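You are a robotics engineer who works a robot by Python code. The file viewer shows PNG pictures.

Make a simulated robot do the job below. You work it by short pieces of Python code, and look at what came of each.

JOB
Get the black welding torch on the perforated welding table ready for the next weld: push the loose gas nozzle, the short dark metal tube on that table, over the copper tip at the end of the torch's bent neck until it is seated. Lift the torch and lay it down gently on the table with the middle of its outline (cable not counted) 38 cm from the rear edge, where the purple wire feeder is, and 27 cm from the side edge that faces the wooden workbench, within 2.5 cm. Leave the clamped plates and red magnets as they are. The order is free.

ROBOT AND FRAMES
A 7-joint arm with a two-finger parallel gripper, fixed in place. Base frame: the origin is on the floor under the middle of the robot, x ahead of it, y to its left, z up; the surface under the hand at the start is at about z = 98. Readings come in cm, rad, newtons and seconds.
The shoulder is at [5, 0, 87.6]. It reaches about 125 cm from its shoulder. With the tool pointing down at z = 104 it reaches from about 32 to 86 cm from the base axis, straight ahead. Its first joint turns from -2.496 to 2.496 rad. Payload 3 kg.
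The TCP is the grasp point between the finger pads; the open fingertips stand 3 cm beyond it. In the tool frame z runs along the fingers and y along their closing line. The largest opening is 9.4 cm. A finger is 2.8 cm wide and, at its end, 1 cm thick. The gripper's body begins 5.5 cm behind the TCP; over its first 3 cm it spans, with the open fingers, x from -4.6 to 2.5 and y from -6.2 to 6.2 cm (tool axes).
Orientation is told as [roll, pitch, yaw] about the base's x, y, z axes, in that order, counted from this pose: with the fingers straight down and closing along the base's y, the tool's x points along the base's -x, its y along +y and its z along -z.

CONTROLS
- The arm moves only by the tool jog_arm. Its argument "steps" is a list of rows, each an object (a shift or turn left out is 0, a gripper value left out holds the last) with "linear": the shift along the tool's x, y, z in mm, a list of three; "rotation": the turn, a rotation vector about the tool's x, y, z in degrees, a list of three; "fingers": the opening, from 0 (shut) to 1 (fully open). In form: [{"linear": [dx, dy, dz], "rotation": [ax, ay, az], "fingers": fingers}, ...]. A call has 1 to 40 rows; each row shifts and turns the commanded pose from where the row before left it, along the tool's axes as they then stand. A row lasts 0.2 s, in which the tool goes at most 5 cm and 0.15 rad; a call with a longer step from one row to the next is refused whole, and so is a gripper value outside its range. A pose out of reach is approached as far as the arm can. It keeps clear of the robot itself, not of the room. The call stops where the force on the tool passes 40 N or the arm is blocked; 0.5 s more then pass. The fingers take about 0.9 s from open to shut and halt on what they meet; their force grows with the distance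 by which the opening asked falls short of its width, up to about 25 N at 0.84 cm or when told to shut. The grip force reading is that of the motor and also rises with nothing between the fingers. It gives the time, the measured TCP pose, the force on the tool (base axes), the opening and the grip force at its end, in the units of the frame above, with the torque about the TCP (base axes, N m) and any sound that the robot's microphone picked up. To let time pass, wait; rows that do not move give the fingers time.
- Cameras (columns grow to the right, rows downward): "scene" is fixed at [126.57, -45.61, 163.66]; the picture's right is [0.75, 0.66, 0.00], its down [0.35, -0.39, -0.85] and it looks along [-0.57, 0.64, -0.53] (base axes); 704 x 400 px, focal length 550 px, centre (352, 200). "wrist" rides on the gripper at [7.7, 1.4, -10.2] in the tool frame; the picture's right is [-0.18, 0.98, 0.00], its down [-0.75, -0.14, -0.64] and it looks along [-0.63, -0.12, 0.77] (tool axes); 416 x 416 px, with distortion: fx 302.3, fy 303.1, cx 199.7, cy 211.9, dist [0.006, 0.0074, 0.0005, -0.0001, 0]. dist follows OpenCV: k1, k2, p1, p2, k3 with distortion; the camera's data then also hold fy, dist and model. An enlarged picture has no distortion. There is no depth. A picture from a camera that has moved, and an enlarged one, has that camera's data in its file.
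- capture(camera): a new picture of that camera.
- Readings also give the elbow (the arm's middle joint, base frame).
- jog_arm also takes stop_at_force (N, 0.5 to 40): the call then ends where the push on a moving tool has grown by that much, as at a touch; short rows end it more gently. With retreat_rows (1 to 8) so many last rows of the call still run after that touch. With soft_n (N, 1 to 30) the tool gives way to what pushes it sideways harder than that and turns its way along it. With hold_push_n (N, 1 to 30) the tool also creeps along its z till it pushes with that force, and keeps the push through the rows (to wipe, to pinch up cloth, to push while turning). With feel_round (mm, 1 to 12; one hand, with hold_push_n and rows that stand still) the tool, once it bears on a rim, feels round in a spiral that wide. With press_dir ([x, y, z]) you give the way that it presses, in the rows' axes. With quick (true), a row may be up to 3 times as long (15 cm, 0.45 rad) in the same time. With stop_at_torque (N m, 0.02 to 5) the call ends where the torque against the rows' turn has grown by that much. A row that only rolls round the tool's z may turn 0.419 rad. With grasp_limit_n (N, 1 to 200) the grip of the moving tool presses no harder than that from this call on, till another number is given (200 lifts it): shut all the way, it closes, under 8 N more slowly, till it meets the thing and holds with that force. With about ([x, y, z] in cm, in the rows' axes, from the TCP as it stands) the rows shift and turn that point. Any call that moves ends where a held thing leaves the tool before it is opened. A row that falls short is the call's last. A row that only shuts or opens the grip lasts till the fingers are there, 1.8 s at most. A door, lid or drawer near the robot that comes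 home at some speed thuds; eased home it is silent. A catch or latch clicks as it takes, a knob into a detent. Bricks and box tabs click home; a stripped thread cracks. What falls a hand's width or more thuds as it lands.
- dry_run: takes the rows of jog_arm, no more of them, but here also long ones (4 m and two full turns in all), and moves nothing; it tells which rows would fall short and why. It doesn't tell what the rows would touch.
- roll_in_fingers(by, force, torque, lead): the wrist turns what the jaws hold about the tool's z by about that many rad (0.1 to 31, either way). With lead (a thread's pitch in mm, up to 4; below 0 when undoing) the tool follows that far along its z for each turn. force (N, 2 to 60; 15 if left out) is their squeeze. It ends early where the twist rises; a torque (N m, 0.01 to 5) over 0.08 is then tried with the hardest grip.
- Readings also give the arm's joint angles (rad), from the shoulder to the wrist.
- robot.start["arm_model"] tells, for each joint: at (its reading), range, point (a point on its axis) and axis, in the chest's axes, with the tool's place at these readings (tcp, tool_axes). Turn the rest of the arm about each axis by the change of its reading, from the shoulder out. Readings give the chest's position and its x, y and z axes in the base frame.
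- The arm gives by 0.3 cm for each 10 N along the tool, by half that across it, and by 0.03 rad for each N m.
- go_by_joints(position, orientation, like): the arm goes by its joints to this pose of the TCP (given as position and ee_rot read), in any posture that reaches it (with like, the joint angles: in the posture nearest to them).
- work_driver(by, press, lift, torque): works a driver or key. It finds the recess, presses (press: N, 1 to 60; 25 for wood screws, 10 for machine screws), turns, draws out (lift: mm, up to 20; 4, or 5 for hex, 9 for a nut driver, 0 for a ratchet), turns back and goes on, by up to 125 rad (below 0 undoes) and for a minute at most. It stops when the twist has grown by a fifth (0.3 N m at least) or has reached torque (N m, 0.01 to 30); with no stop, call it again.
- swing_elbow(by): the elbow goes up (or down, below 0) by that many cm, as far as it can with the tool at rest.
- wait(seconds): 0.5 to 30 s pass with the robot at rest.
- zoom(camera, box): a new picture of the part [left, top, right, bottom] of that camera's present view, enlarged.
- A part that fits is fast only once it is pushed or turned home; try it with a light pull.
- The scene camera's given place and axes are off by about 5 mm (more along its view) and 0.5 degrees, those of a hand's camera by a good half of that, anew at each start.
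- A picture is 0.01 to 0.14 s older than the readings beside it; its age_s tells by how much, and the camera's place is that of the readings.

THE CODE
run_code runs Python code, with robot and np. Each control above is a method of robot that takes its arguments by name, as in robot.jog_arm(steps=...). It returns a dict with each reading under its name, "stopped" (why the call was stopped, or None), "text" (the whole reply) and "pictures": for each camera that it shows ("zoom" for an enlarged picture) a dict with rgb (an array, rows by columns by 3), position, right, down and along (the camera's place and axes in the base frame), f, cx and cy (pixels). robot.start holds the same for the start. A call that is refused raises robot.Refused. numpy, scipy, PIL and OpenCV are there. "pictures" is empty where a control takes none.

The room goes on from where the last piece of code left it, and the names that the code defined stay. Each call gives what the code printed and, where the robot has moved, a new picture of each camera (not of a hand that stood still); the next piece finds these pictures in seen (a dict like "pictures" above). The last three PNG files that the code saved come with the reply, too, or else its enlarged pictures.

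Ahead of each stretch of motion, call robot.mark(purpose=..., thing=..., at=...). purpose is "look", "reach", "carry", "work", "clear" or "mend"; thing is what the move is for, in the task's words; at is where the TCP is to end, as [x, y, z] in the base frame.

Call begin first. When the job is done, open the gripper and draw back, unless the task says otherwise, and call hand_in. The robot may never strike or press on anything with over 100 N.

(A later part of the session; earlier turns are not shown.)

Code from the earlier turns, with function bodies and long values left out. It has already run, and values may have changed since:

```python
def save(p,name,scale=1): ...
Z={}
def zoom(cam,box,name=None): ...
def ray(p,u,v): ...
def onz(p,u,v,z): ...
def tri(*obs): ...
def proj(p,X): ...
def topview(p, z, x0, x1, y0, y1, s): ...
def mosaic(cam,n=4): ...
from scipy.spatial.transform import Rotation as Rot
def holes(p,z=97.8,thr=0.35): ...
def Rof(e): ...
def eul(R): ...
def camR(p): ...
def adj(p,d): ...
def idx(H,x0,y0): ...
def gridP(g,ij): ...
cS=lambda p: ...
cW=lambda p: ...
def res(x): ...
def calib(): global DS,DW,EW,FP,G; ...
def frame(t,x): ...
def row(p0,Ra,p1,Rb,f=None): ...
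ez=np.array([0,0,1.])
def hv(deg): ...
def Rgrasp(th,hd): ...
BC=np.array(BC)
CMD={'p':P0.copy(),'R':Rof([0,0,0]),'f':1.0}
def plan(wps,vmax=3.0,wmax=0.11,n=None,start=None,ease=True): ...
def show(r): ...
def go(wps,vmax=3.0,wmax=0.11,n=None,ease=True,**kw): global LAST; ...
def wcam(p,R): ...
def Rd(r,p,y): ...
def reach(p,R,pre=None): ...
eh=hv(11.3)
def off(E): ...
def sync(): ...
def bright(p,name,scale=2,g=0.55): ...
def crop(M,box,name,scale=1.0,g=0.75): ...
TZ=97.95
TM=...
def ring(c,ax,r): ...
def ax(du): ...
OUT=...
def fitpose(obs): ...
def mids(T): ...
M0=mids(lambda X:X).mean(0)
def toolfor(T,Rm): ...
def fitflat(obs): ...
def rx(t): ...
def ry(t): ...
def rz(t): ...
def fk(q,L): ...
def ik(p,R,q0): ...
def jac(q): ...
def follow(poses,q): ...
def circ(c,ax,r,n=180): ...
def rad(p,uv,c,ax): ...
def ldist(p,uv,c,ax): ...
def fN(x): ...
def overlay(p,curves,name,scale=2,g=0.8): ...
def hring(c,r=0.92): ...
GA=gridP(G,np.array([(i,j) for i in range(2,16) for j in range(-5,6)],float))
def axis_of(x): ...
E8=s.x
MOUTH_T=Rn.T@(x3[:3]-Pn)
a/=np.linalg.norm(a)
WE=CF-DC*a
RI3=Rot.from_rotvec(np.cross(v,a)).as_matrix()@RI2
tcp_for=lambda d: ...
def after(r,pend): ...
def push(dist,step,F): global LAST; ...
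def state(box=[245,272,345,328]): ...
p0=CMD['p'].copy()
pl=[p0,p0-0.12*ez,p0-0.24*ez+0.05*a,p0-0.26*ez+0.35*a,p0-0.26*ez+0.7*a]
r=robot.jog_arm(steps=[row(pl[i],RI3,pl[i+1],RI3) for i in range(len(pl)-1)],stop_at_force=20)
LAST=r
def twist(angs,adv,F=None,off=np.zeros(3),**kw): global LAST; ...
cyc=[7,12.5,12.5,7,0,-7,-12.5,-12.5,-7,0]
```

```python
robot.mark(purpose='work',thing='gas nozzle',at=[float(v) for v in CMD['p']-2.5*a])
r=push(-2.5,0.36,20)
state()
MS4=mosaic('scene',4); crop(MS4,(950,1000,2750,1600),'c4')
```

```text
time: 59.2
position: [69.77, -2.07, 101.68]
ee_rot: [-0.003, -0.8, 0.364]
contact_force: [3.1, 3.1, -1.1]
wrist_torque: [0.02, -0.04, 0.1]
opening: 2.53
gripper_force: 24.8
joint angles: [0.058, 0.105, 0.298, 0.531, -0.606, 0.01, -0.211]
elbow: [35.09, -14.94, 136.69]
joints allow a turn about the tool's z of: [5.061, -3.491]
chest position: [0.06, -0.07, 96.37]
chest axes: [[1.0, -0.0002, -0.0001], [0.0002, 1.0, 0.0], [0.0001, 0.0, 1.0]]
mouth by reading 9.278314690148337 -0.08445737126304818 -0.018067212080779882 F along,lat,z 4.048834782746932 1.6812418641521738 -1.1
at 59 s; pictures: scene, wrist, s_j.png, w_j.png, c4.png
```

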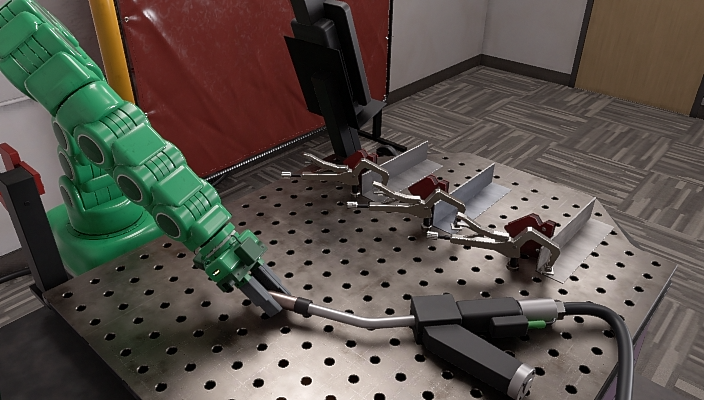

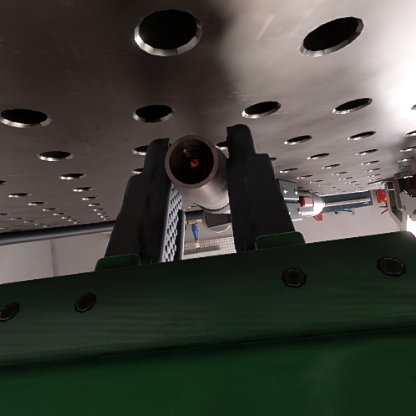

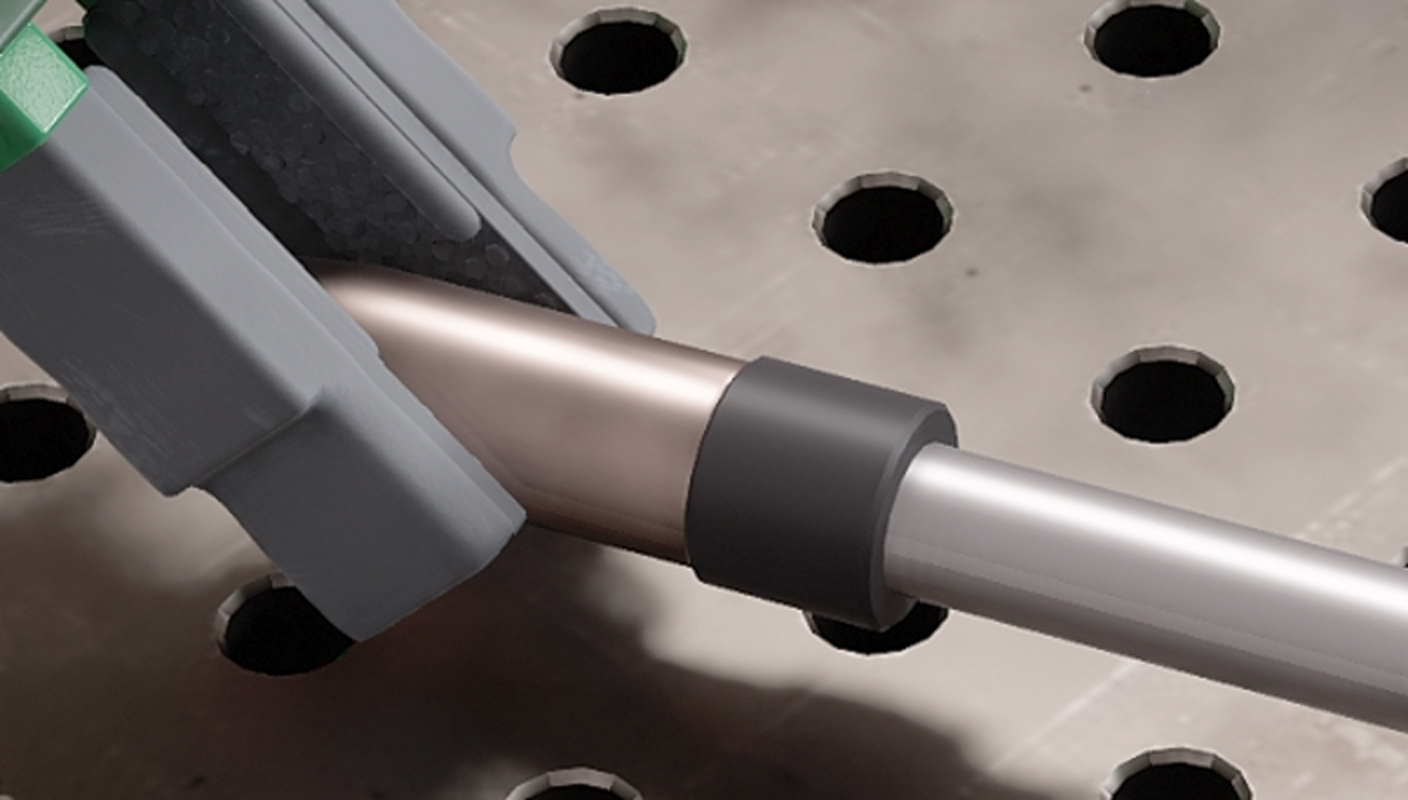

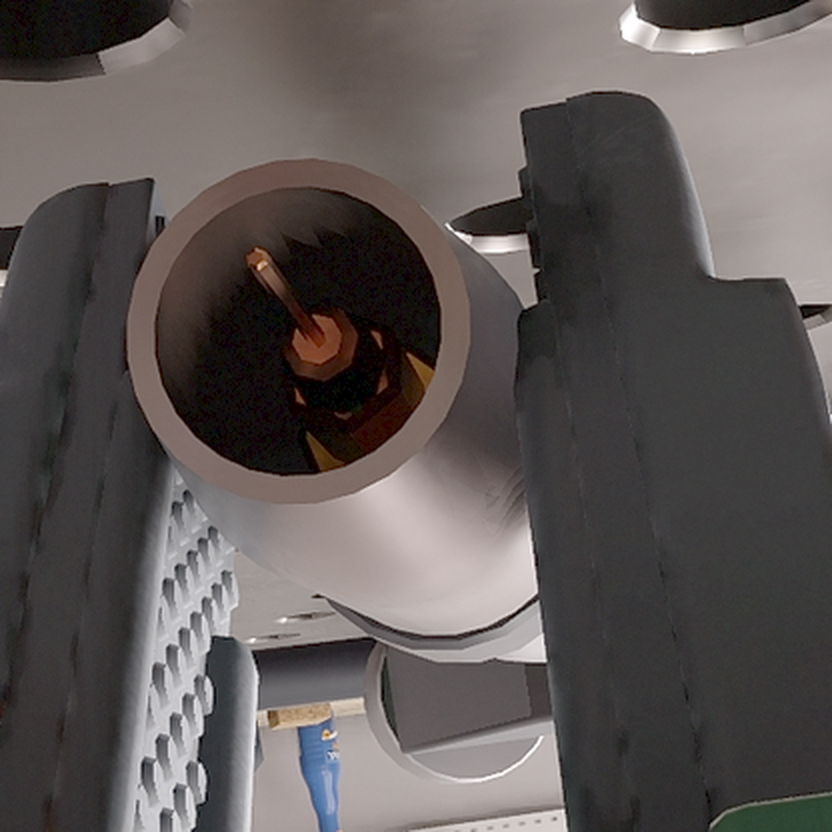

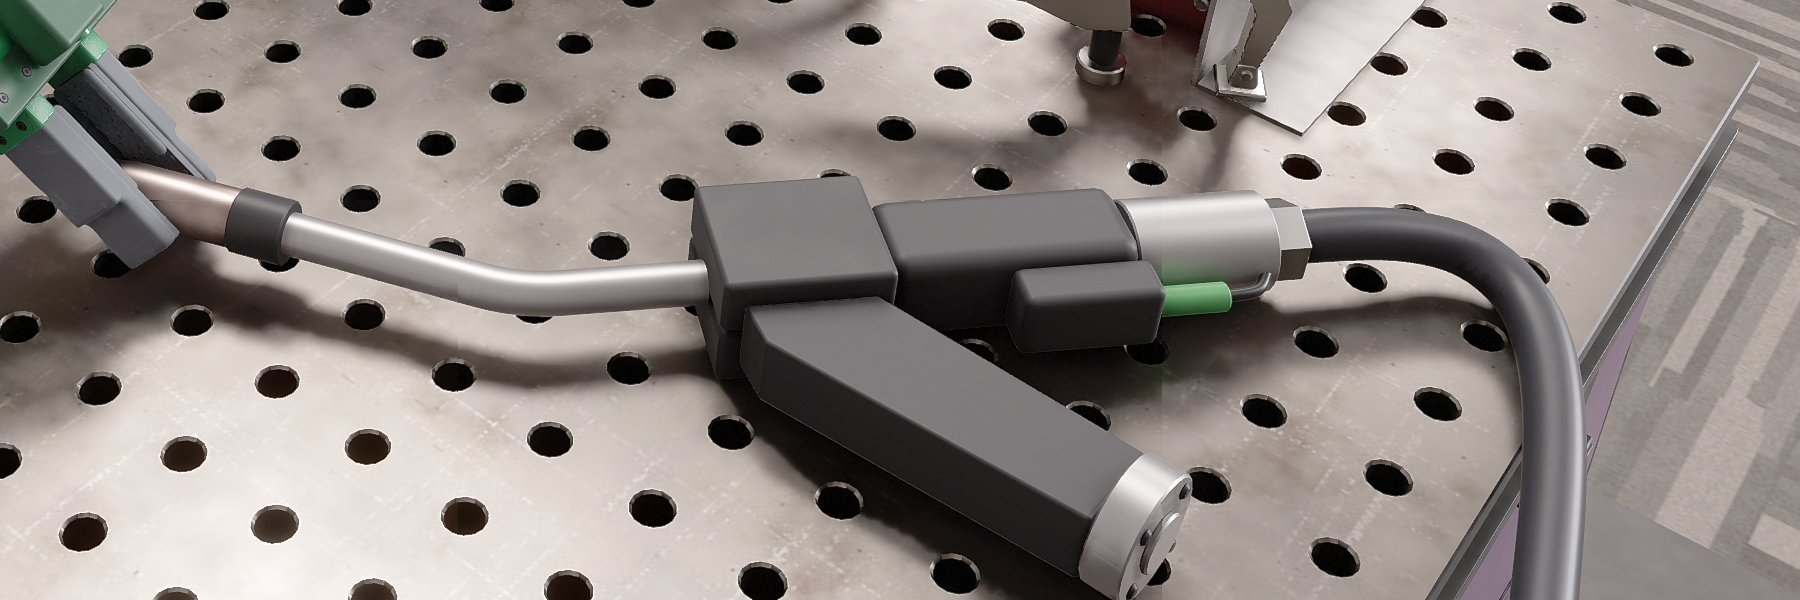

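```python
c4=cS(Z['c4']); wj=adj(cW(Z['w_j']),E8)
TM['b1']=BC[1];TM['b2']=BC[2];TM['b3']=BC[3];TM['A']=np.array([74.8,7.166,102.257])
obs4=[(c4,'boss',(1168,543),1),(c4,'nut',(1310,247),1),(c4,'green',(1230,297),1),(c4,'B',(1092,519),1),(c4,'blk0',(698,190),1),(c4,'b1',(858,178),1),(c4,'b2',(895,270),1),(c4,'b3',(725,285),1),(c4,'A',(766,343),1),(c4,'box',(1030,302),1),
 (cS(Z['s_j']),'collar',(731/2,468/2),.6),(wj,'B',(403/2,751/2),1),(wj,'tip',(314/2,343/2),.15)]
CMD['f']=1; T5,Rm5=fitpose(obs4); CMD['f']=0.0
print(mids(T5),T5(np.r_[M0,100.5]),T5(TM['A']),T5(TM['B']),T5(BC),T5(TM['collar']))
yaw5=np.degrees(np.arctan2(*(Rm5@eh)[1::-1])); print(yaw5)
cg=T5(np.array([79.4,10.45,100.5])+1.0*eh)[0]; print('grasp centre',cg)
def fingerpts(p,R,op):
    return np.array([p+R@np.array([sx*1.4,sy*(op/2+t),3.0]) for sy in (-1,1) for sx in (1,-1) for t in (0.09,0.9)])
for roll in (0,4,8):
    e5=hv(yaw5); R=Rot.from_rotvec(e5*np.radians(roll)).as_matrix()@Rd(0,-37,yaw5)
    p=np.array([cg[0],cg[1],0]); p[2]=TZ+0.15-fingerpts(p,R,6.0)[:,2].min()
    print(roll,p,'rib ends',[(p+R@np.array([sx*1.15,sy*2.35,0.15]))[2].round(2) for sy in (-1,1) for sx in (1,-1)],'cam',p+R@np.array([7.7,1.4,-10.2]))
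    for tgt in (p,[102.4,10.8,102],[102.4,10.8,106.5]):
        R2=R if tgt is p else Rot.from_rotvec(ez*np.radians(11.3-yaw5)).as_matrix()@R
        q,e=ik(np.array(tgt),R2,np.array([-0.1,0.3,0,0.2,0,0.3,0])); print('   ',q,round(e,2))
```

```text
shift [21.326 -0.098 -0.112] rot deg [  0.695   0.03  -10.318] res [-2.1  2.  -1.4  0.8 -2.1 -2.2 -2.3  1.   0.2  0.7 -2.6 -0.4  1.1  3.4  3.4  1.   0.7 -2.9  3.6 -2.   0.6  1.8  1.6  3.3  1.9  1.3]
{'cap': np.float64(-0.08), 'rear': np.float64(0.13), 'block': np.float64(-0.09), 'tip': np.float64(2.84), 'wire': np.float64(2.83)}
[[88.777 13.427]
 [89.606 13.767]] [[ 90.921  12.853 100.412]] [[ 95.603   7.925 102.112]] [[108.952   8.455 102.059]] [[ 89.082  12.207 103.043]
 [ 93.482  17.235 102.959]
 [ 97.754  13.533 102.968]
 [ 93.334   8.461 103.074]] [[ 74.686  -0.133 100.826]]
0.9814729958585152
grasp centre [101.717  10.37  100.388]
0 [101.717  10.37  101.338] rib ends [np.float64(100.53), np.float64(101.91), np.float64(100.53), np.float64(101.91)] cam [ 89.407  11.56  104.851]
    [-0.127  0.398  0.     0.087 -0.081  0.319  0.135] 0.0
    [-0.093  0.412 -0.     0.06   0.074  0.342 -0.122] 0.0
    [-0.092  0.422  0.     0.011  0.068  0.397 -0.109] 0.0
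4 [101.717  10.37  101.603] rib ends [np.float64(100.63), np.float64(102.01), np.float64(100.96), np.float64(102.34)] cam [ 89.411  11.311 105.204]
    [-0.107  0.396 -0.     0.09   0.002  0.316  0.113] 0.0
    [-0.073  0.415 -0.     0.055  0.151  0.348 -0.135] 0.0
    [-0.072  0.427 -0.     0.003  0.14   0.405 -0.108] 0.0
8 [101.717  10.37  101.85 ] rib ends [np.float64(100.72), np.float64(102.09), np.float64(101.37), np.float64(102.74)] cam [ 89.416  11.057 105.522]
    [-0.087  0.394  0.     0.092  0.085  0.312  0.09 ] 0.0
    [-0.053  0.419  0.     0.05   0.227  0.355 -0.144] 0.0
    [-0.051  0.432 -0.    -0.005  0.21   0.413 -0.103] 0.0
at 59 s; pictures: none, as the robot has not moved
```

```python
e5=hv(yaw5); n5=hv(yaw5+90)
RG2=Rot.from_rotvec(e5*np.radians(7)).as_matrix()@Rd(0,-37,yaw5-2)
PG2=np.array([cg[0],cg[1]-0.05,0]); PG2[2]=TZ+0.25-fingerpts(PG2,RG2,6.2)[:,2].min(); print(PG2)
p0=CMD['p'].copy()
robot.mark(purpose='clear',thing='gas nozzle',at=[float(v) for v in p0+[0,0,4]])
rows0=[row(p0,RI3,p0+0.08*a,RI3,0.42),{'fingers':0.55}]
CMD.update(p=p0+0.08*a,f=0.55)
wp=[(p0+[0.2,0.1,4],RI3,0.66),((84,4.5,110.5),Rd(3,-41,10),0.66),(PG2-2.3*e5+5.6*ez,RG2,0.66)]
rows,poses=plan(wp,vmax=3.2)
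d=robot.dry_run(steps=rows0+rows+[row(poses[-1][0],RG2,PG2,RG2)]); print(d['text'])
if 'every row' in d['text']:
    r=robot.jog_arm(steps=rows0); print(r['opening'],r['contact_force'])
    robot.mark(purpose='mend',thing='welding torch',at=[float(v) for v in PG2])
    r=go(wp,vmax=3.2)
    MW9=mosaic('wrist',3); overlay(adj(cW(MW9),E8),[(hring(c),(0,255,0)) for c in GA],'o1.png',1)
```

```text
[101.717  10.32  101.904]
every row is in reach
5.12 [-0.3, -0.2, 0.1]
15 rows; aim [ 99.418  10.281 107.504] [ 0.152 -0.636 -0.109]
time: 64.0
position: [99.29, 10.19, 107.48]
ee_rot: [0.147, -0.625, -0.103]
contact_force: [-0.4, -0.7, 0.2]
wrist_torque: [0.01, 0.0, -0.01]
opening: 6.24
gripper_force: 0.0
joint angles: [-0.443, 0.379, 0.223, 0.056, -0.087, 0.368, 0.042]
elbow: [58.04, 7.76, 126.4]
joints allow a turn about the tool's z of: [2.967, -3.316]
chest position: [0.06, -0.07, 96.37]
chest axes: [[1.0, -0.0002, -0.0001], [0.0002, 1.0, 0.0], [0.0001, 0.0, 1.0]]
at 64 s; pictures: scene, wrist, o1.png
```

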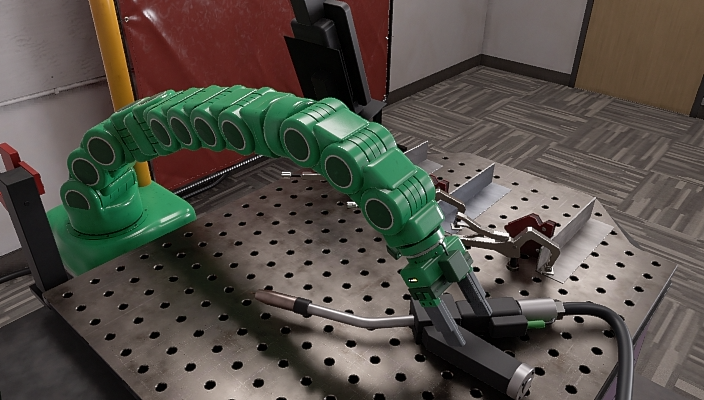

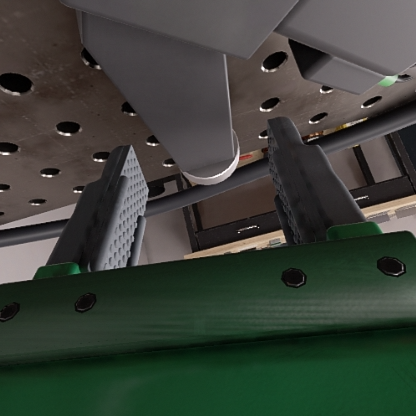

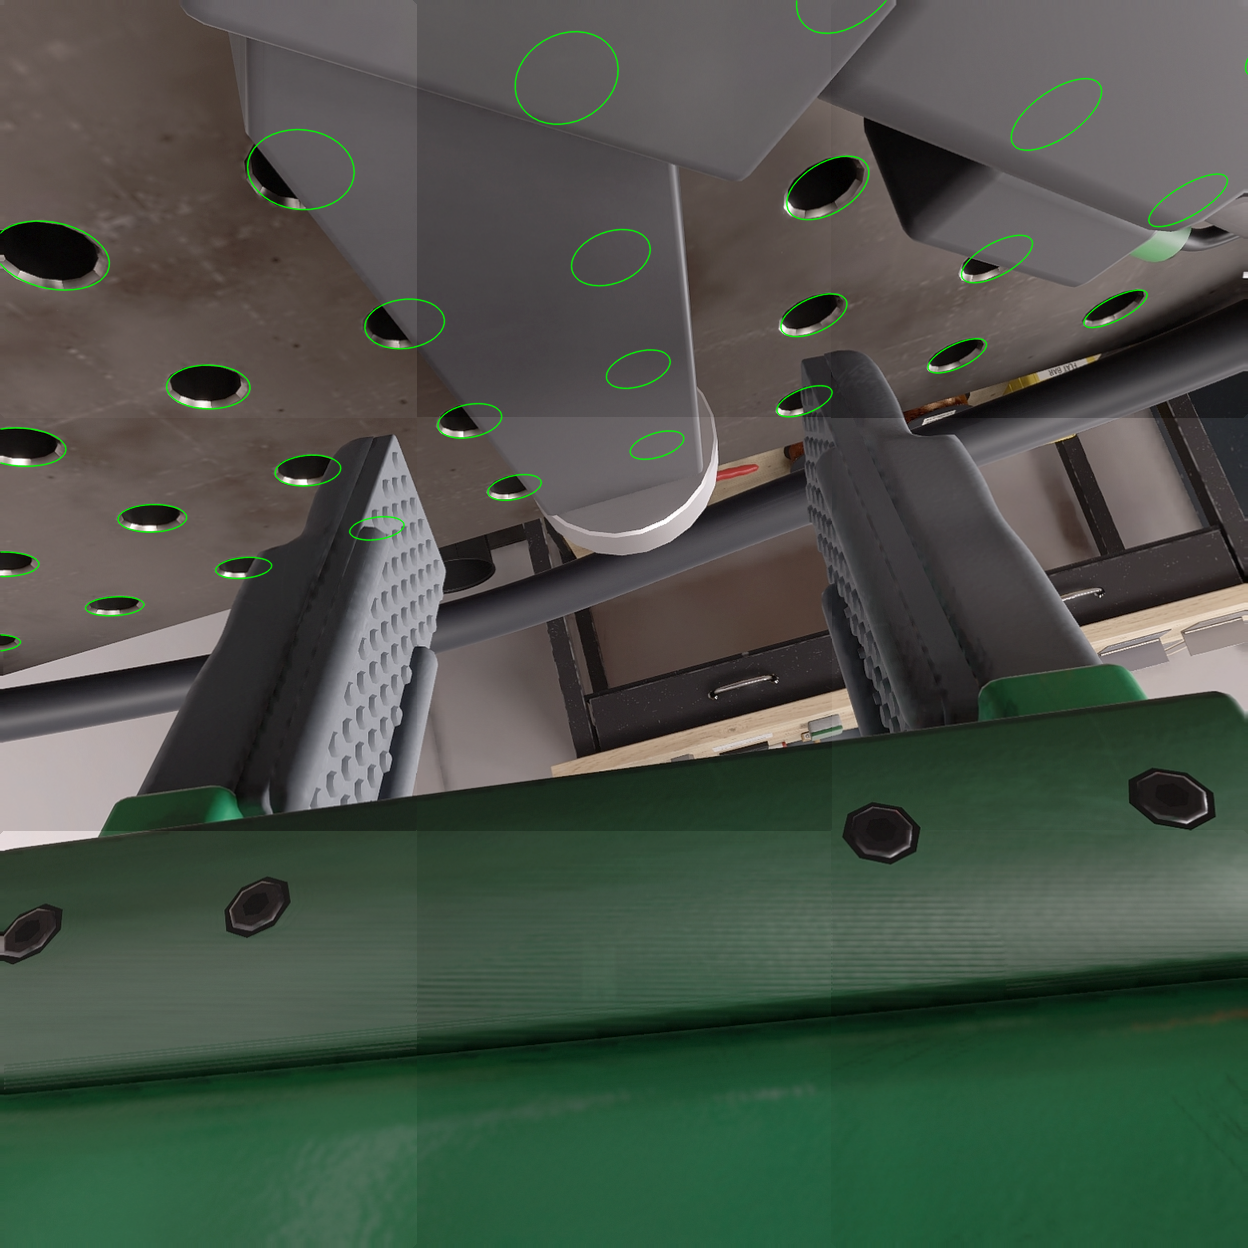

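```python
W9=adj(cW(MW9),E8)
A_=tri((c4,766,343),(W9,247,130)); B_=tri((c4,1092,519),(W9,551,513)); print(A_,B_,onz(W9,674,165,A_[0][2]-.05),onz(W9,702,472,B_[0][2]-.05))
r=go([(PG2-0.2*e5+1.4*ez,RG2,0.66),(PG2,RG2,0.66)],vmax=0.9,stop_at_force=6)
if not r['stopped'] and np.linalg.norm(r['contact_force'])<4:
    r=robot.jog_arm(steps=[{'fingers':0.0}]); LAST=r; CMD['f']=0.0; show(r)
bright(zoom('scene',[420,305,540,395],'z_a'),'z_a.png',2,0.6)
Wg2=robot.capture(camera='wrist')['pictures']['wrist']; bright(Wg2,'ww.png',2,0.7)
```

```text
(array([ 95.586,   7.735, 102.05 ]), [0.10392342370307811, 0.10392342370306275]) (array([108.955,   8.439, 102.009]), [0.12415140428435595, 0.12415140428436465]) [ 98.275  12.563 102.   ] [109.063  12.343 101.959]
10 rows; aim [101.717  10.32  101.904] [ 0.152 -0.636 -0.109]
time: 67.1
position: [101.64, 10.24, 101.92]
ee_rot: [0.147, -0.628, -0.104]
contact_force: [-0.2, 0.3, -0.1]
wrist_torque: [-0.03, -0.02, 0.02]
opening: 6.24
gripper_force: 0.1
joint angles: [-0.421, 0.421, 0.213, 0.035, -0.023, 0.358, 0.028]
elbow: [60.38, 8.08, 121.42]
joints allow a turn about the tool's z of: [2.967, -3.316]
chest position: [0.06, -0.06, 96.37]
chest axes: [[1.0, -0.0002, -0.0001], [0.0002, 1.0, 0.0], [0.0001, 0.0, 1.0]]
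time: 68.0
position: [101.73, 10.25, 102.0]
ee_rot: [0.15, -0.632, -0.106]
contact_force: [-0.8, -3.1, 0.1]
mean force: [-0.26, -2.23, 0.34]
wrist_torque: [-0.05, 0.06, 0.03]
opening: 5.29
gripper_force: 24.6
joint angles: [-0.421, 0.421, 0.215, 0.037, -0.026, 0.356, 0.03]
elbow: [59.94, 8.16, 121.54]
joints allow a turn about the tool's z of: [2.967, -3.316]
chest position: [0.06, -0.07, 96.37]
chest axes: [[1.0, -0.0002, -0.0001], [0.0002, 1.0, 0.0], [0.0001, 0.0, 1.0]]
z_a {'position': array([126.57, -45.61, 163.66]), 'right': array([0.748, 0.664, 0.   ]), 'down': array([ 0.349, -0.393, -0.851]), 'along': array([-0.565,  0.636, -0.525]), 'f': 2442.2, 'cx': -216.9, 'cy': -466.7, 'age_s': 0.11, 'rgb': (400, 704, 3)}
at 68 s; pictures: scene, wrist, z_a.png, ww.png
```

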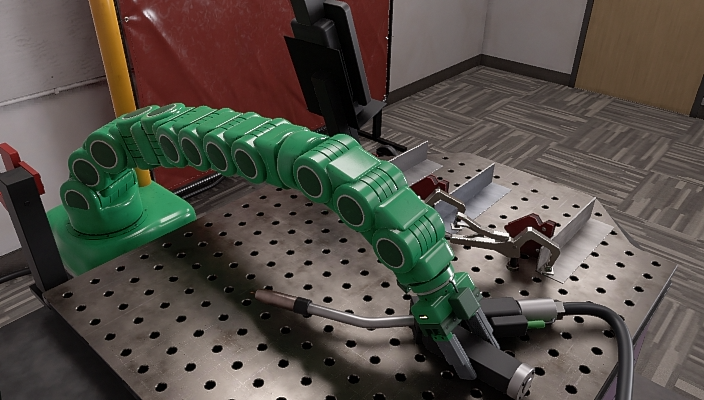

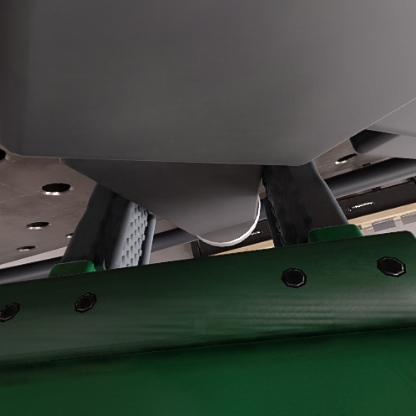

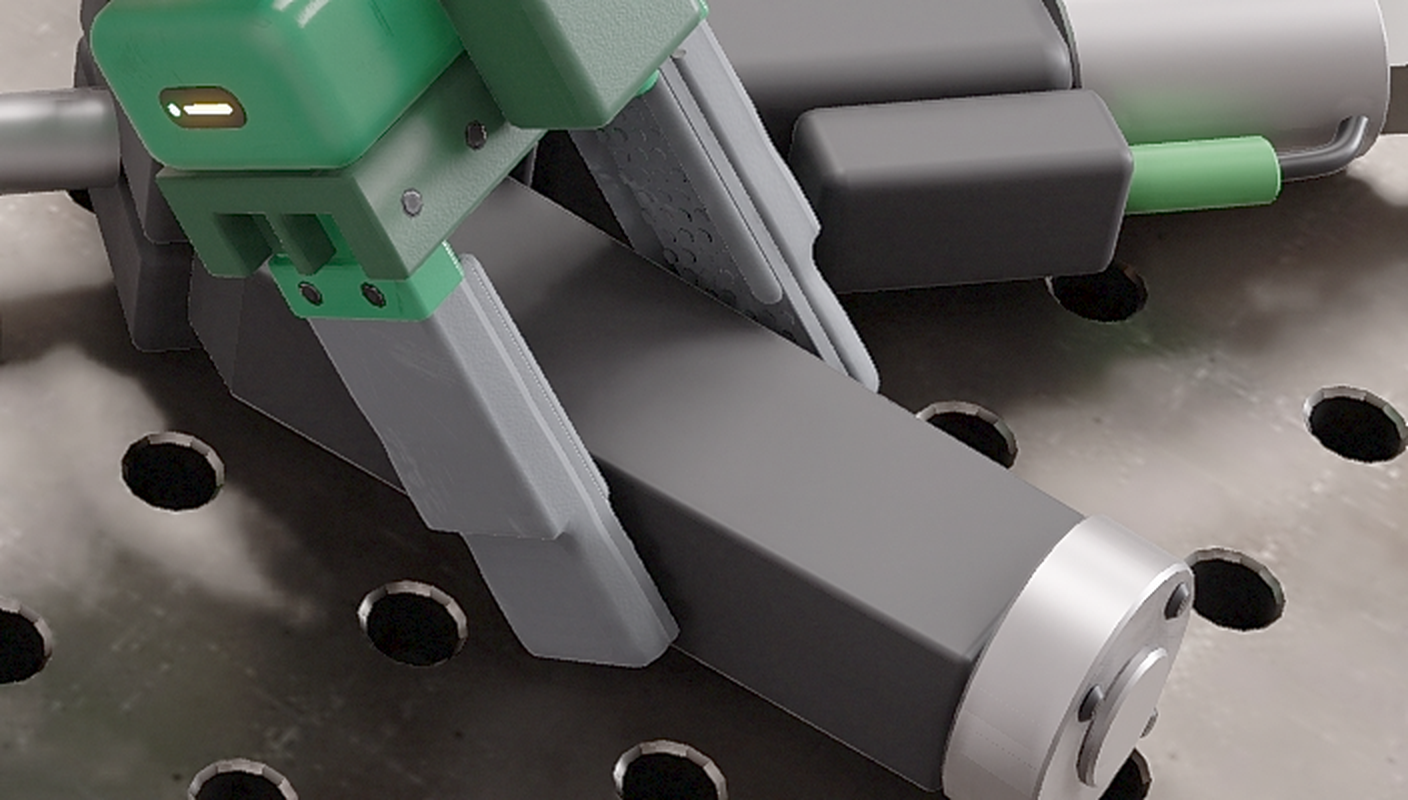

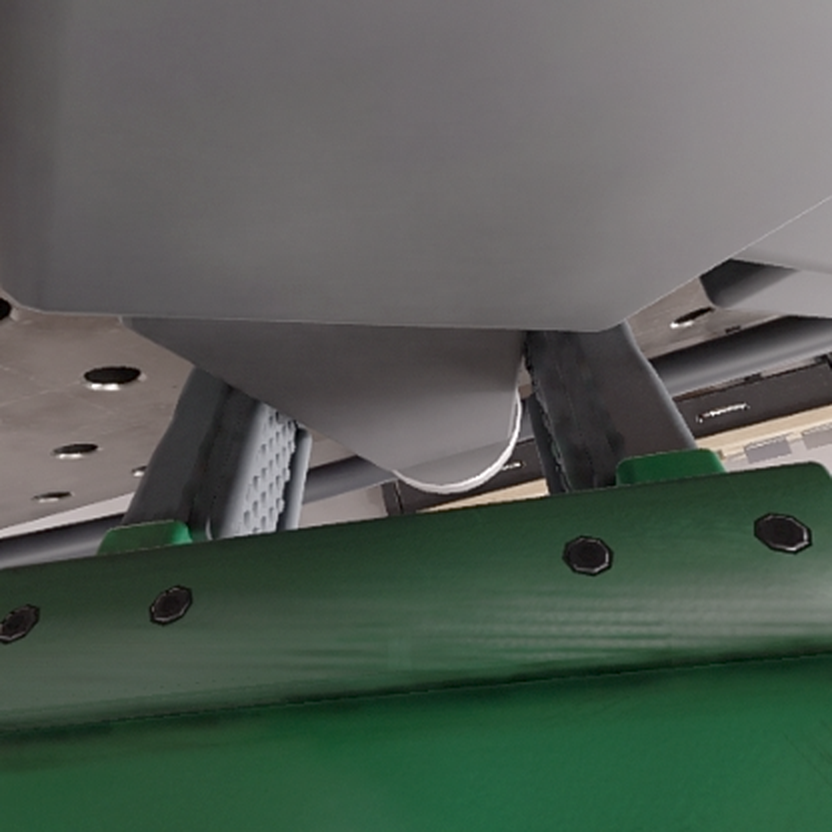

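```python
def rzd(d): return Rot.from_rotvec(ez*np.radians(d)).as_matrix()
robot.mark(purpose='carry',thing='welding torch',at=[102.4,11.0,101.9])
r=go([(PG2+0.7*ez,RG2,0),(PG2+[0.1,0.15,2.0],rzd(2)@RG2,0)],vmax=0.35,wmax=0.012)
MS5=mosaic('scene',4); crop(MS5,(950,1000,2750,1600),'c5')
Wl=robot.capture(camera='wrist')['pictures']['wrist']; bright(Wl,'ww.png',2,0.7)
```

```text
9 rows; aim [101.817  10.47  103.904] [ 0.152 -0.636 -0.074]
time: 70.3
position: [101.88, 10.47, 103.94]
ee_rot: [0.124, -0.639, -0.059]
contact_force: [-2.3, -0.9, -17.9]
wrist_torque: [-0.56, -0.04, -0.27]
opening: 5.52
gripper_force: 25.4
joint angles: [-0.401, 0.422, 0.199, 0.019, -0.016, 0.377, 0.0]
elbow: [60.42, 8.26, 121.86]
joints allow a turn about the tool's z of: [2.967, -3.142]
chest position: [0.08, -0.06, 96.37]
chest axes: [[1.0, -0.0002, -0.0004], [0.0002, 1.0, -0.0001], [0.0004, 0.0001, 1.0]]
at 70 s; pictures: scene, wrist, c5.png, ww.png
```

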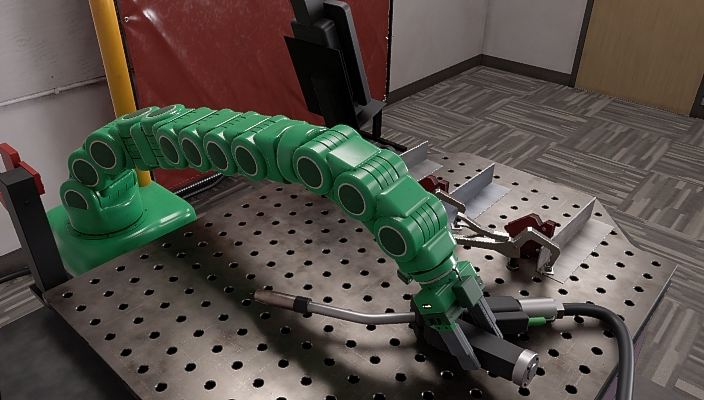

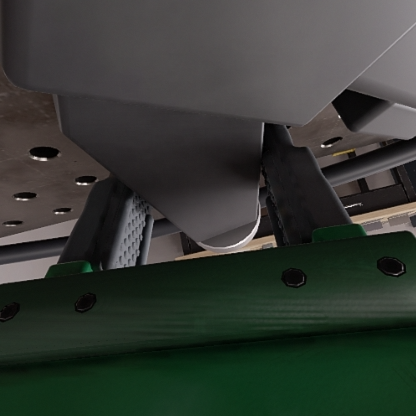

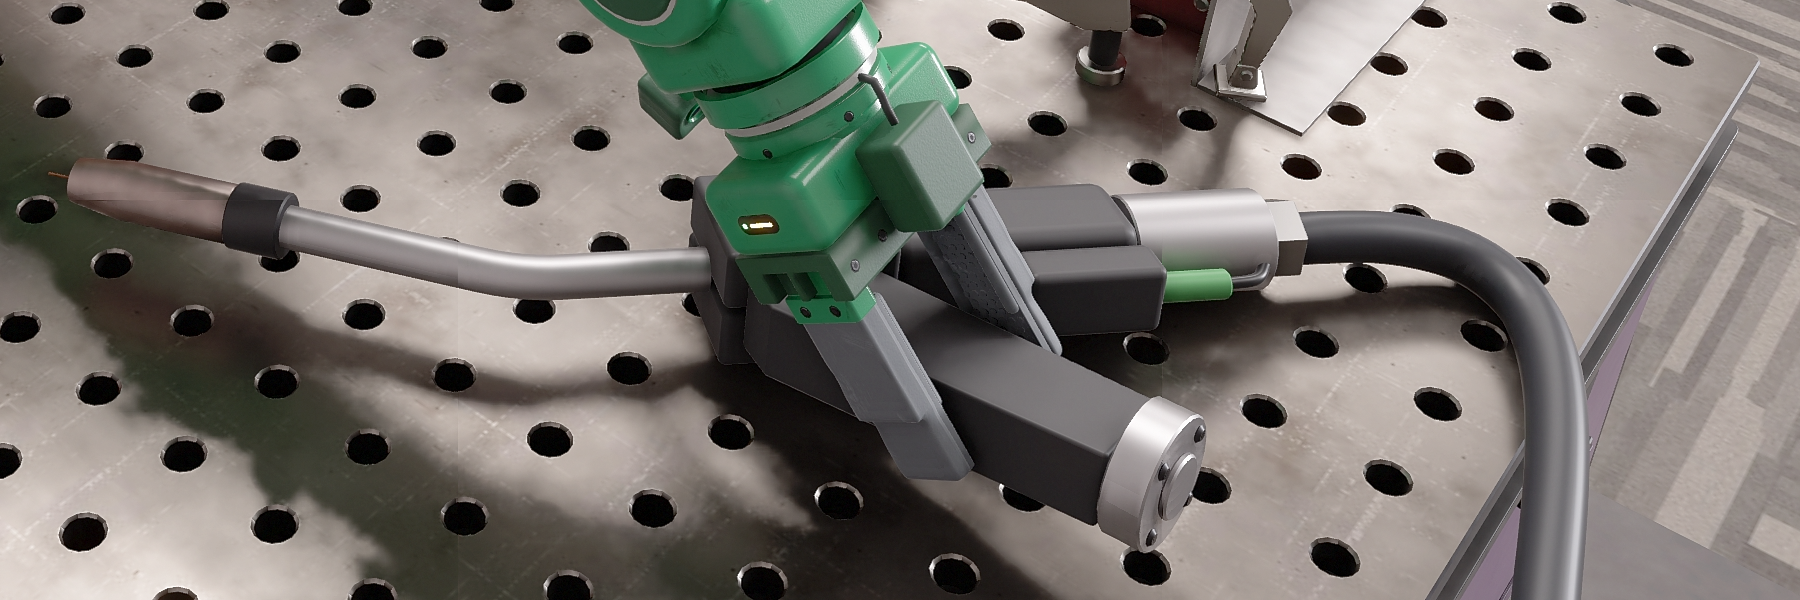

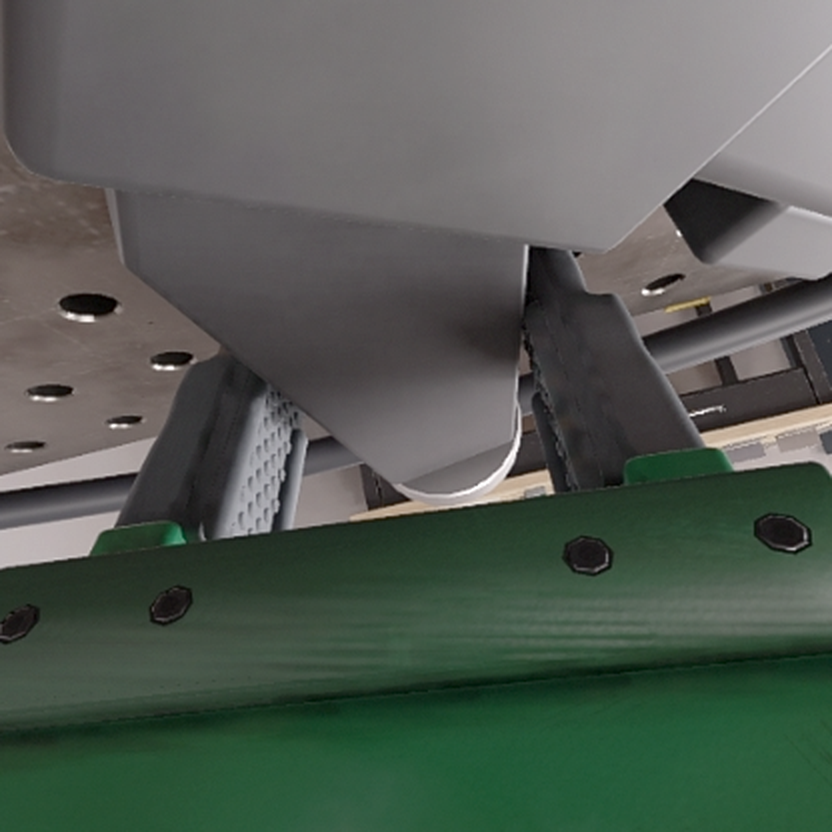

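```python
c5=cS(Z['c5']); wl=adj(cW(Wl),E8)
obs5=[(c5,'wire',(48,173),1),(c5,'boss',(1182,487),1),(c5,'nut',(1307,238),1),(c5,'green',(1231,284),1),(c5,'B',(1108,459),1),(c5,'blk0',(698,180),1),(c5,'Abot',(762,375),.5),
 (wl,'w1',(30/2,168/2),.7),(wl,'w2',(607/2,248/2),1),(wl,'wD',(513/2,440/2),1),(wl,'B',(395/2,486/2),1),(wl,'A',(128/2,266/2),1)]
T6,Rm6=fitpose(obs5); print(mids(T6))
print('rel. to lying',np.degrees(Rot.from_matrix(Rm6@Rm5.T).as_rotvec()))
print('block bottom',T6(OUT['block'])[:,2]-T5(OUT['block'])[:,2],'rear',T6(OUT['rear'])[:,2].min()-T5(OUT['rear'])[:,2].min())
Pn=np.array(LAST['position']);Rn=Rof(LAST['ee_rot'])
c=np.array([79.4,10.5,100.5])
def inlying(X,T,Rm): return T5((np.atleast_2d(X)-T(c)[0])@Rm+c)
print('TCP in lying frame',inlying(Pn,T6,Rm6)); print(inlying(fingerpts(Pn,Rn,5.52),T6,Rm6)[::2]); print(inlying([Pn+Rn@np.array([sx*1.15,sy*(2.76-.3),0.15]) for sy in (-1,1) for sx in (1,-1)],T6,Rm6))
print('in-hand rot',np.degrees(Rot.from_matrix(Rof([0.15,-0.632,-0.106])@Rn.T@Rm6@Rm5.T).as_rotvec()))
bright(zoom('scene',[490,285,600,345],'z_a'),'z_a.png',2,0.55)
bright(zoom('scene',[400,300,540,395],'z_b'),'z_b.png',2,0.55)
```

```text
shift [21.366 -0.037  1.534] rot deg [-5.969 -5.836 -9.372] res [ 0.6  2.1 -0.   4.4 -1.3  2.1 -2.5 -1.1 -3.5 -0.2 -0.8  0.6  1.2  1.5 -0.3  0.9  4.9  1.7  0.9  1.7 -0.7  1.   1.7  0.1]
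{'cap': np.float64(2.45), 'rear': np.float64(0.13), 'block': np.float64(0.07), 'tip': np.float64(3.17), 'wire': np.float64(3.1)}
[[88.915 13.172]
 [89.736 13.528]]
rel. to lying [-7.156 -5.243  0.894]
block bottom [0.392 0.16  1.008 1.243] rear -0.0006159211180971624
TCP in lying frame [[102.008  10.16  102.17 ]]
[[102.351   8.107  98.329]
 [104.732   7.745  99.756]
 [102.436  13.664  99.597]
 [104.818  13.301 101.024]]
[[101.071   7.938 100.912]
 [103.028   7.64  102.084]
 [101.145  12.734 102.007]
 [103.102  12.436 103.179]]
in-hand rot [-6.008 -4.837 -0.948]
z_a {'position': array([126.57, -45.61, 163.66]), 'right': array([0.748, 0.664, 0.   ]), 'down': array([ 0.349, -0.393, -0.851]), 'along': array([-0.565,  0.636, -0.525]), 'f': 3516.8, 'cx': -883.2, 'cy': -536.0, 'age_s': 0.136, 'rgb': (400, 704, 3)}
z_b {'position': array([126.57, -45.61, 163.66]), 'right': array([0.748, 0.664, 0.   ]), 'down': array([ 0.349, -0.393, -0.851]), 'along': array([-0.565,  0.636, -0.525]), 'f': 2313.7, 'cx': -144.8, 'cy': -421.1, 'age_s': 0.136, 'rgb': (400, 704, 3)}
at 70 s; pictures: z_a.png, z_b.png
```

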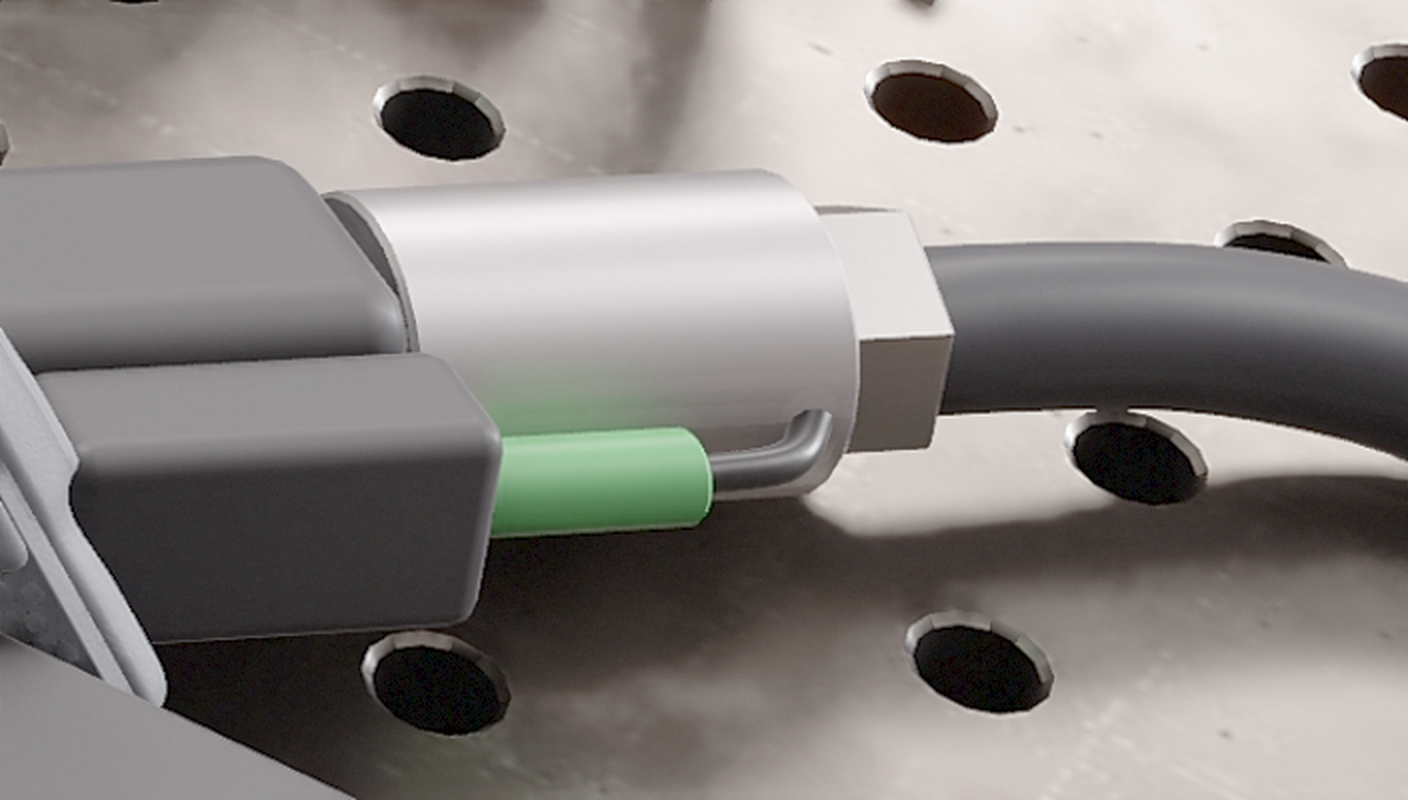

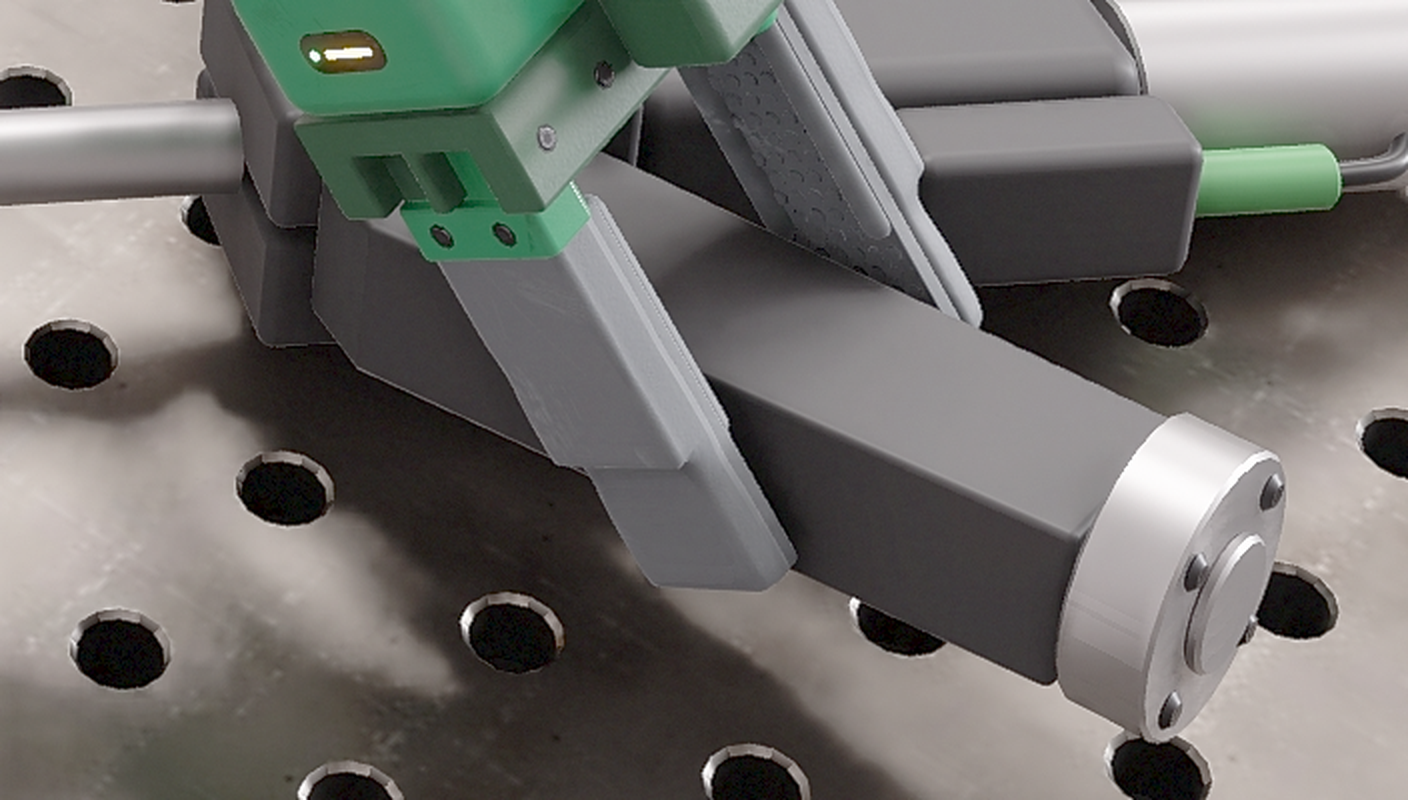

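```python
robot.mark(purpose='mend',thing='welding torch',at=[float(v) for v in PG2])
Rb=Rot.from_rotvec(e5*np.radians(4)).as_matrix()@Rd(0,-36,yaw5-1)
r=go([(PG2+[0.1,0.0,0.15],Rb,0)],vmax=0.35,wmax=0.012)
MS6=mosaic('scene',4); crop(MS6,(950,1000,2750,1600),'c6')
Wl=robot.capture(camera='wrist')['pictures']['wrist']; bright(Wl,'ww.png',2,0.7)
```

```text
9 rows; aim [101.817  10.32  102.054] [ 0.086 -0.625 -0.051]
time: 72.3
position: [101.65, 10.19, 102.72]
ee_rot: [0.107, -0.625, -0.065]
contact_force: [-3.2, -0.7, 2.2]
wrist_torque: [0.4, 0.05, 0.0]
opening: 5.18
gripper_force: 22.3
joint angles: [-0.408, 0.426, 0.201, 0.023, -0.04, 0.375, 0.019]
elbow: [60.3, 8.35, 121.42]
joints allow a turn about the tool's z of: [2.967, -3.142]
chest position: [0.06, -0.07, 96.37]
chest axes: [[1.0, -0.0002, 0.0], [0.0002, 1.0, 0.0], [0.0, 0.0, 1.0]]
at 72 s; pictures: scene, wrist, c6.png, ww.png
```

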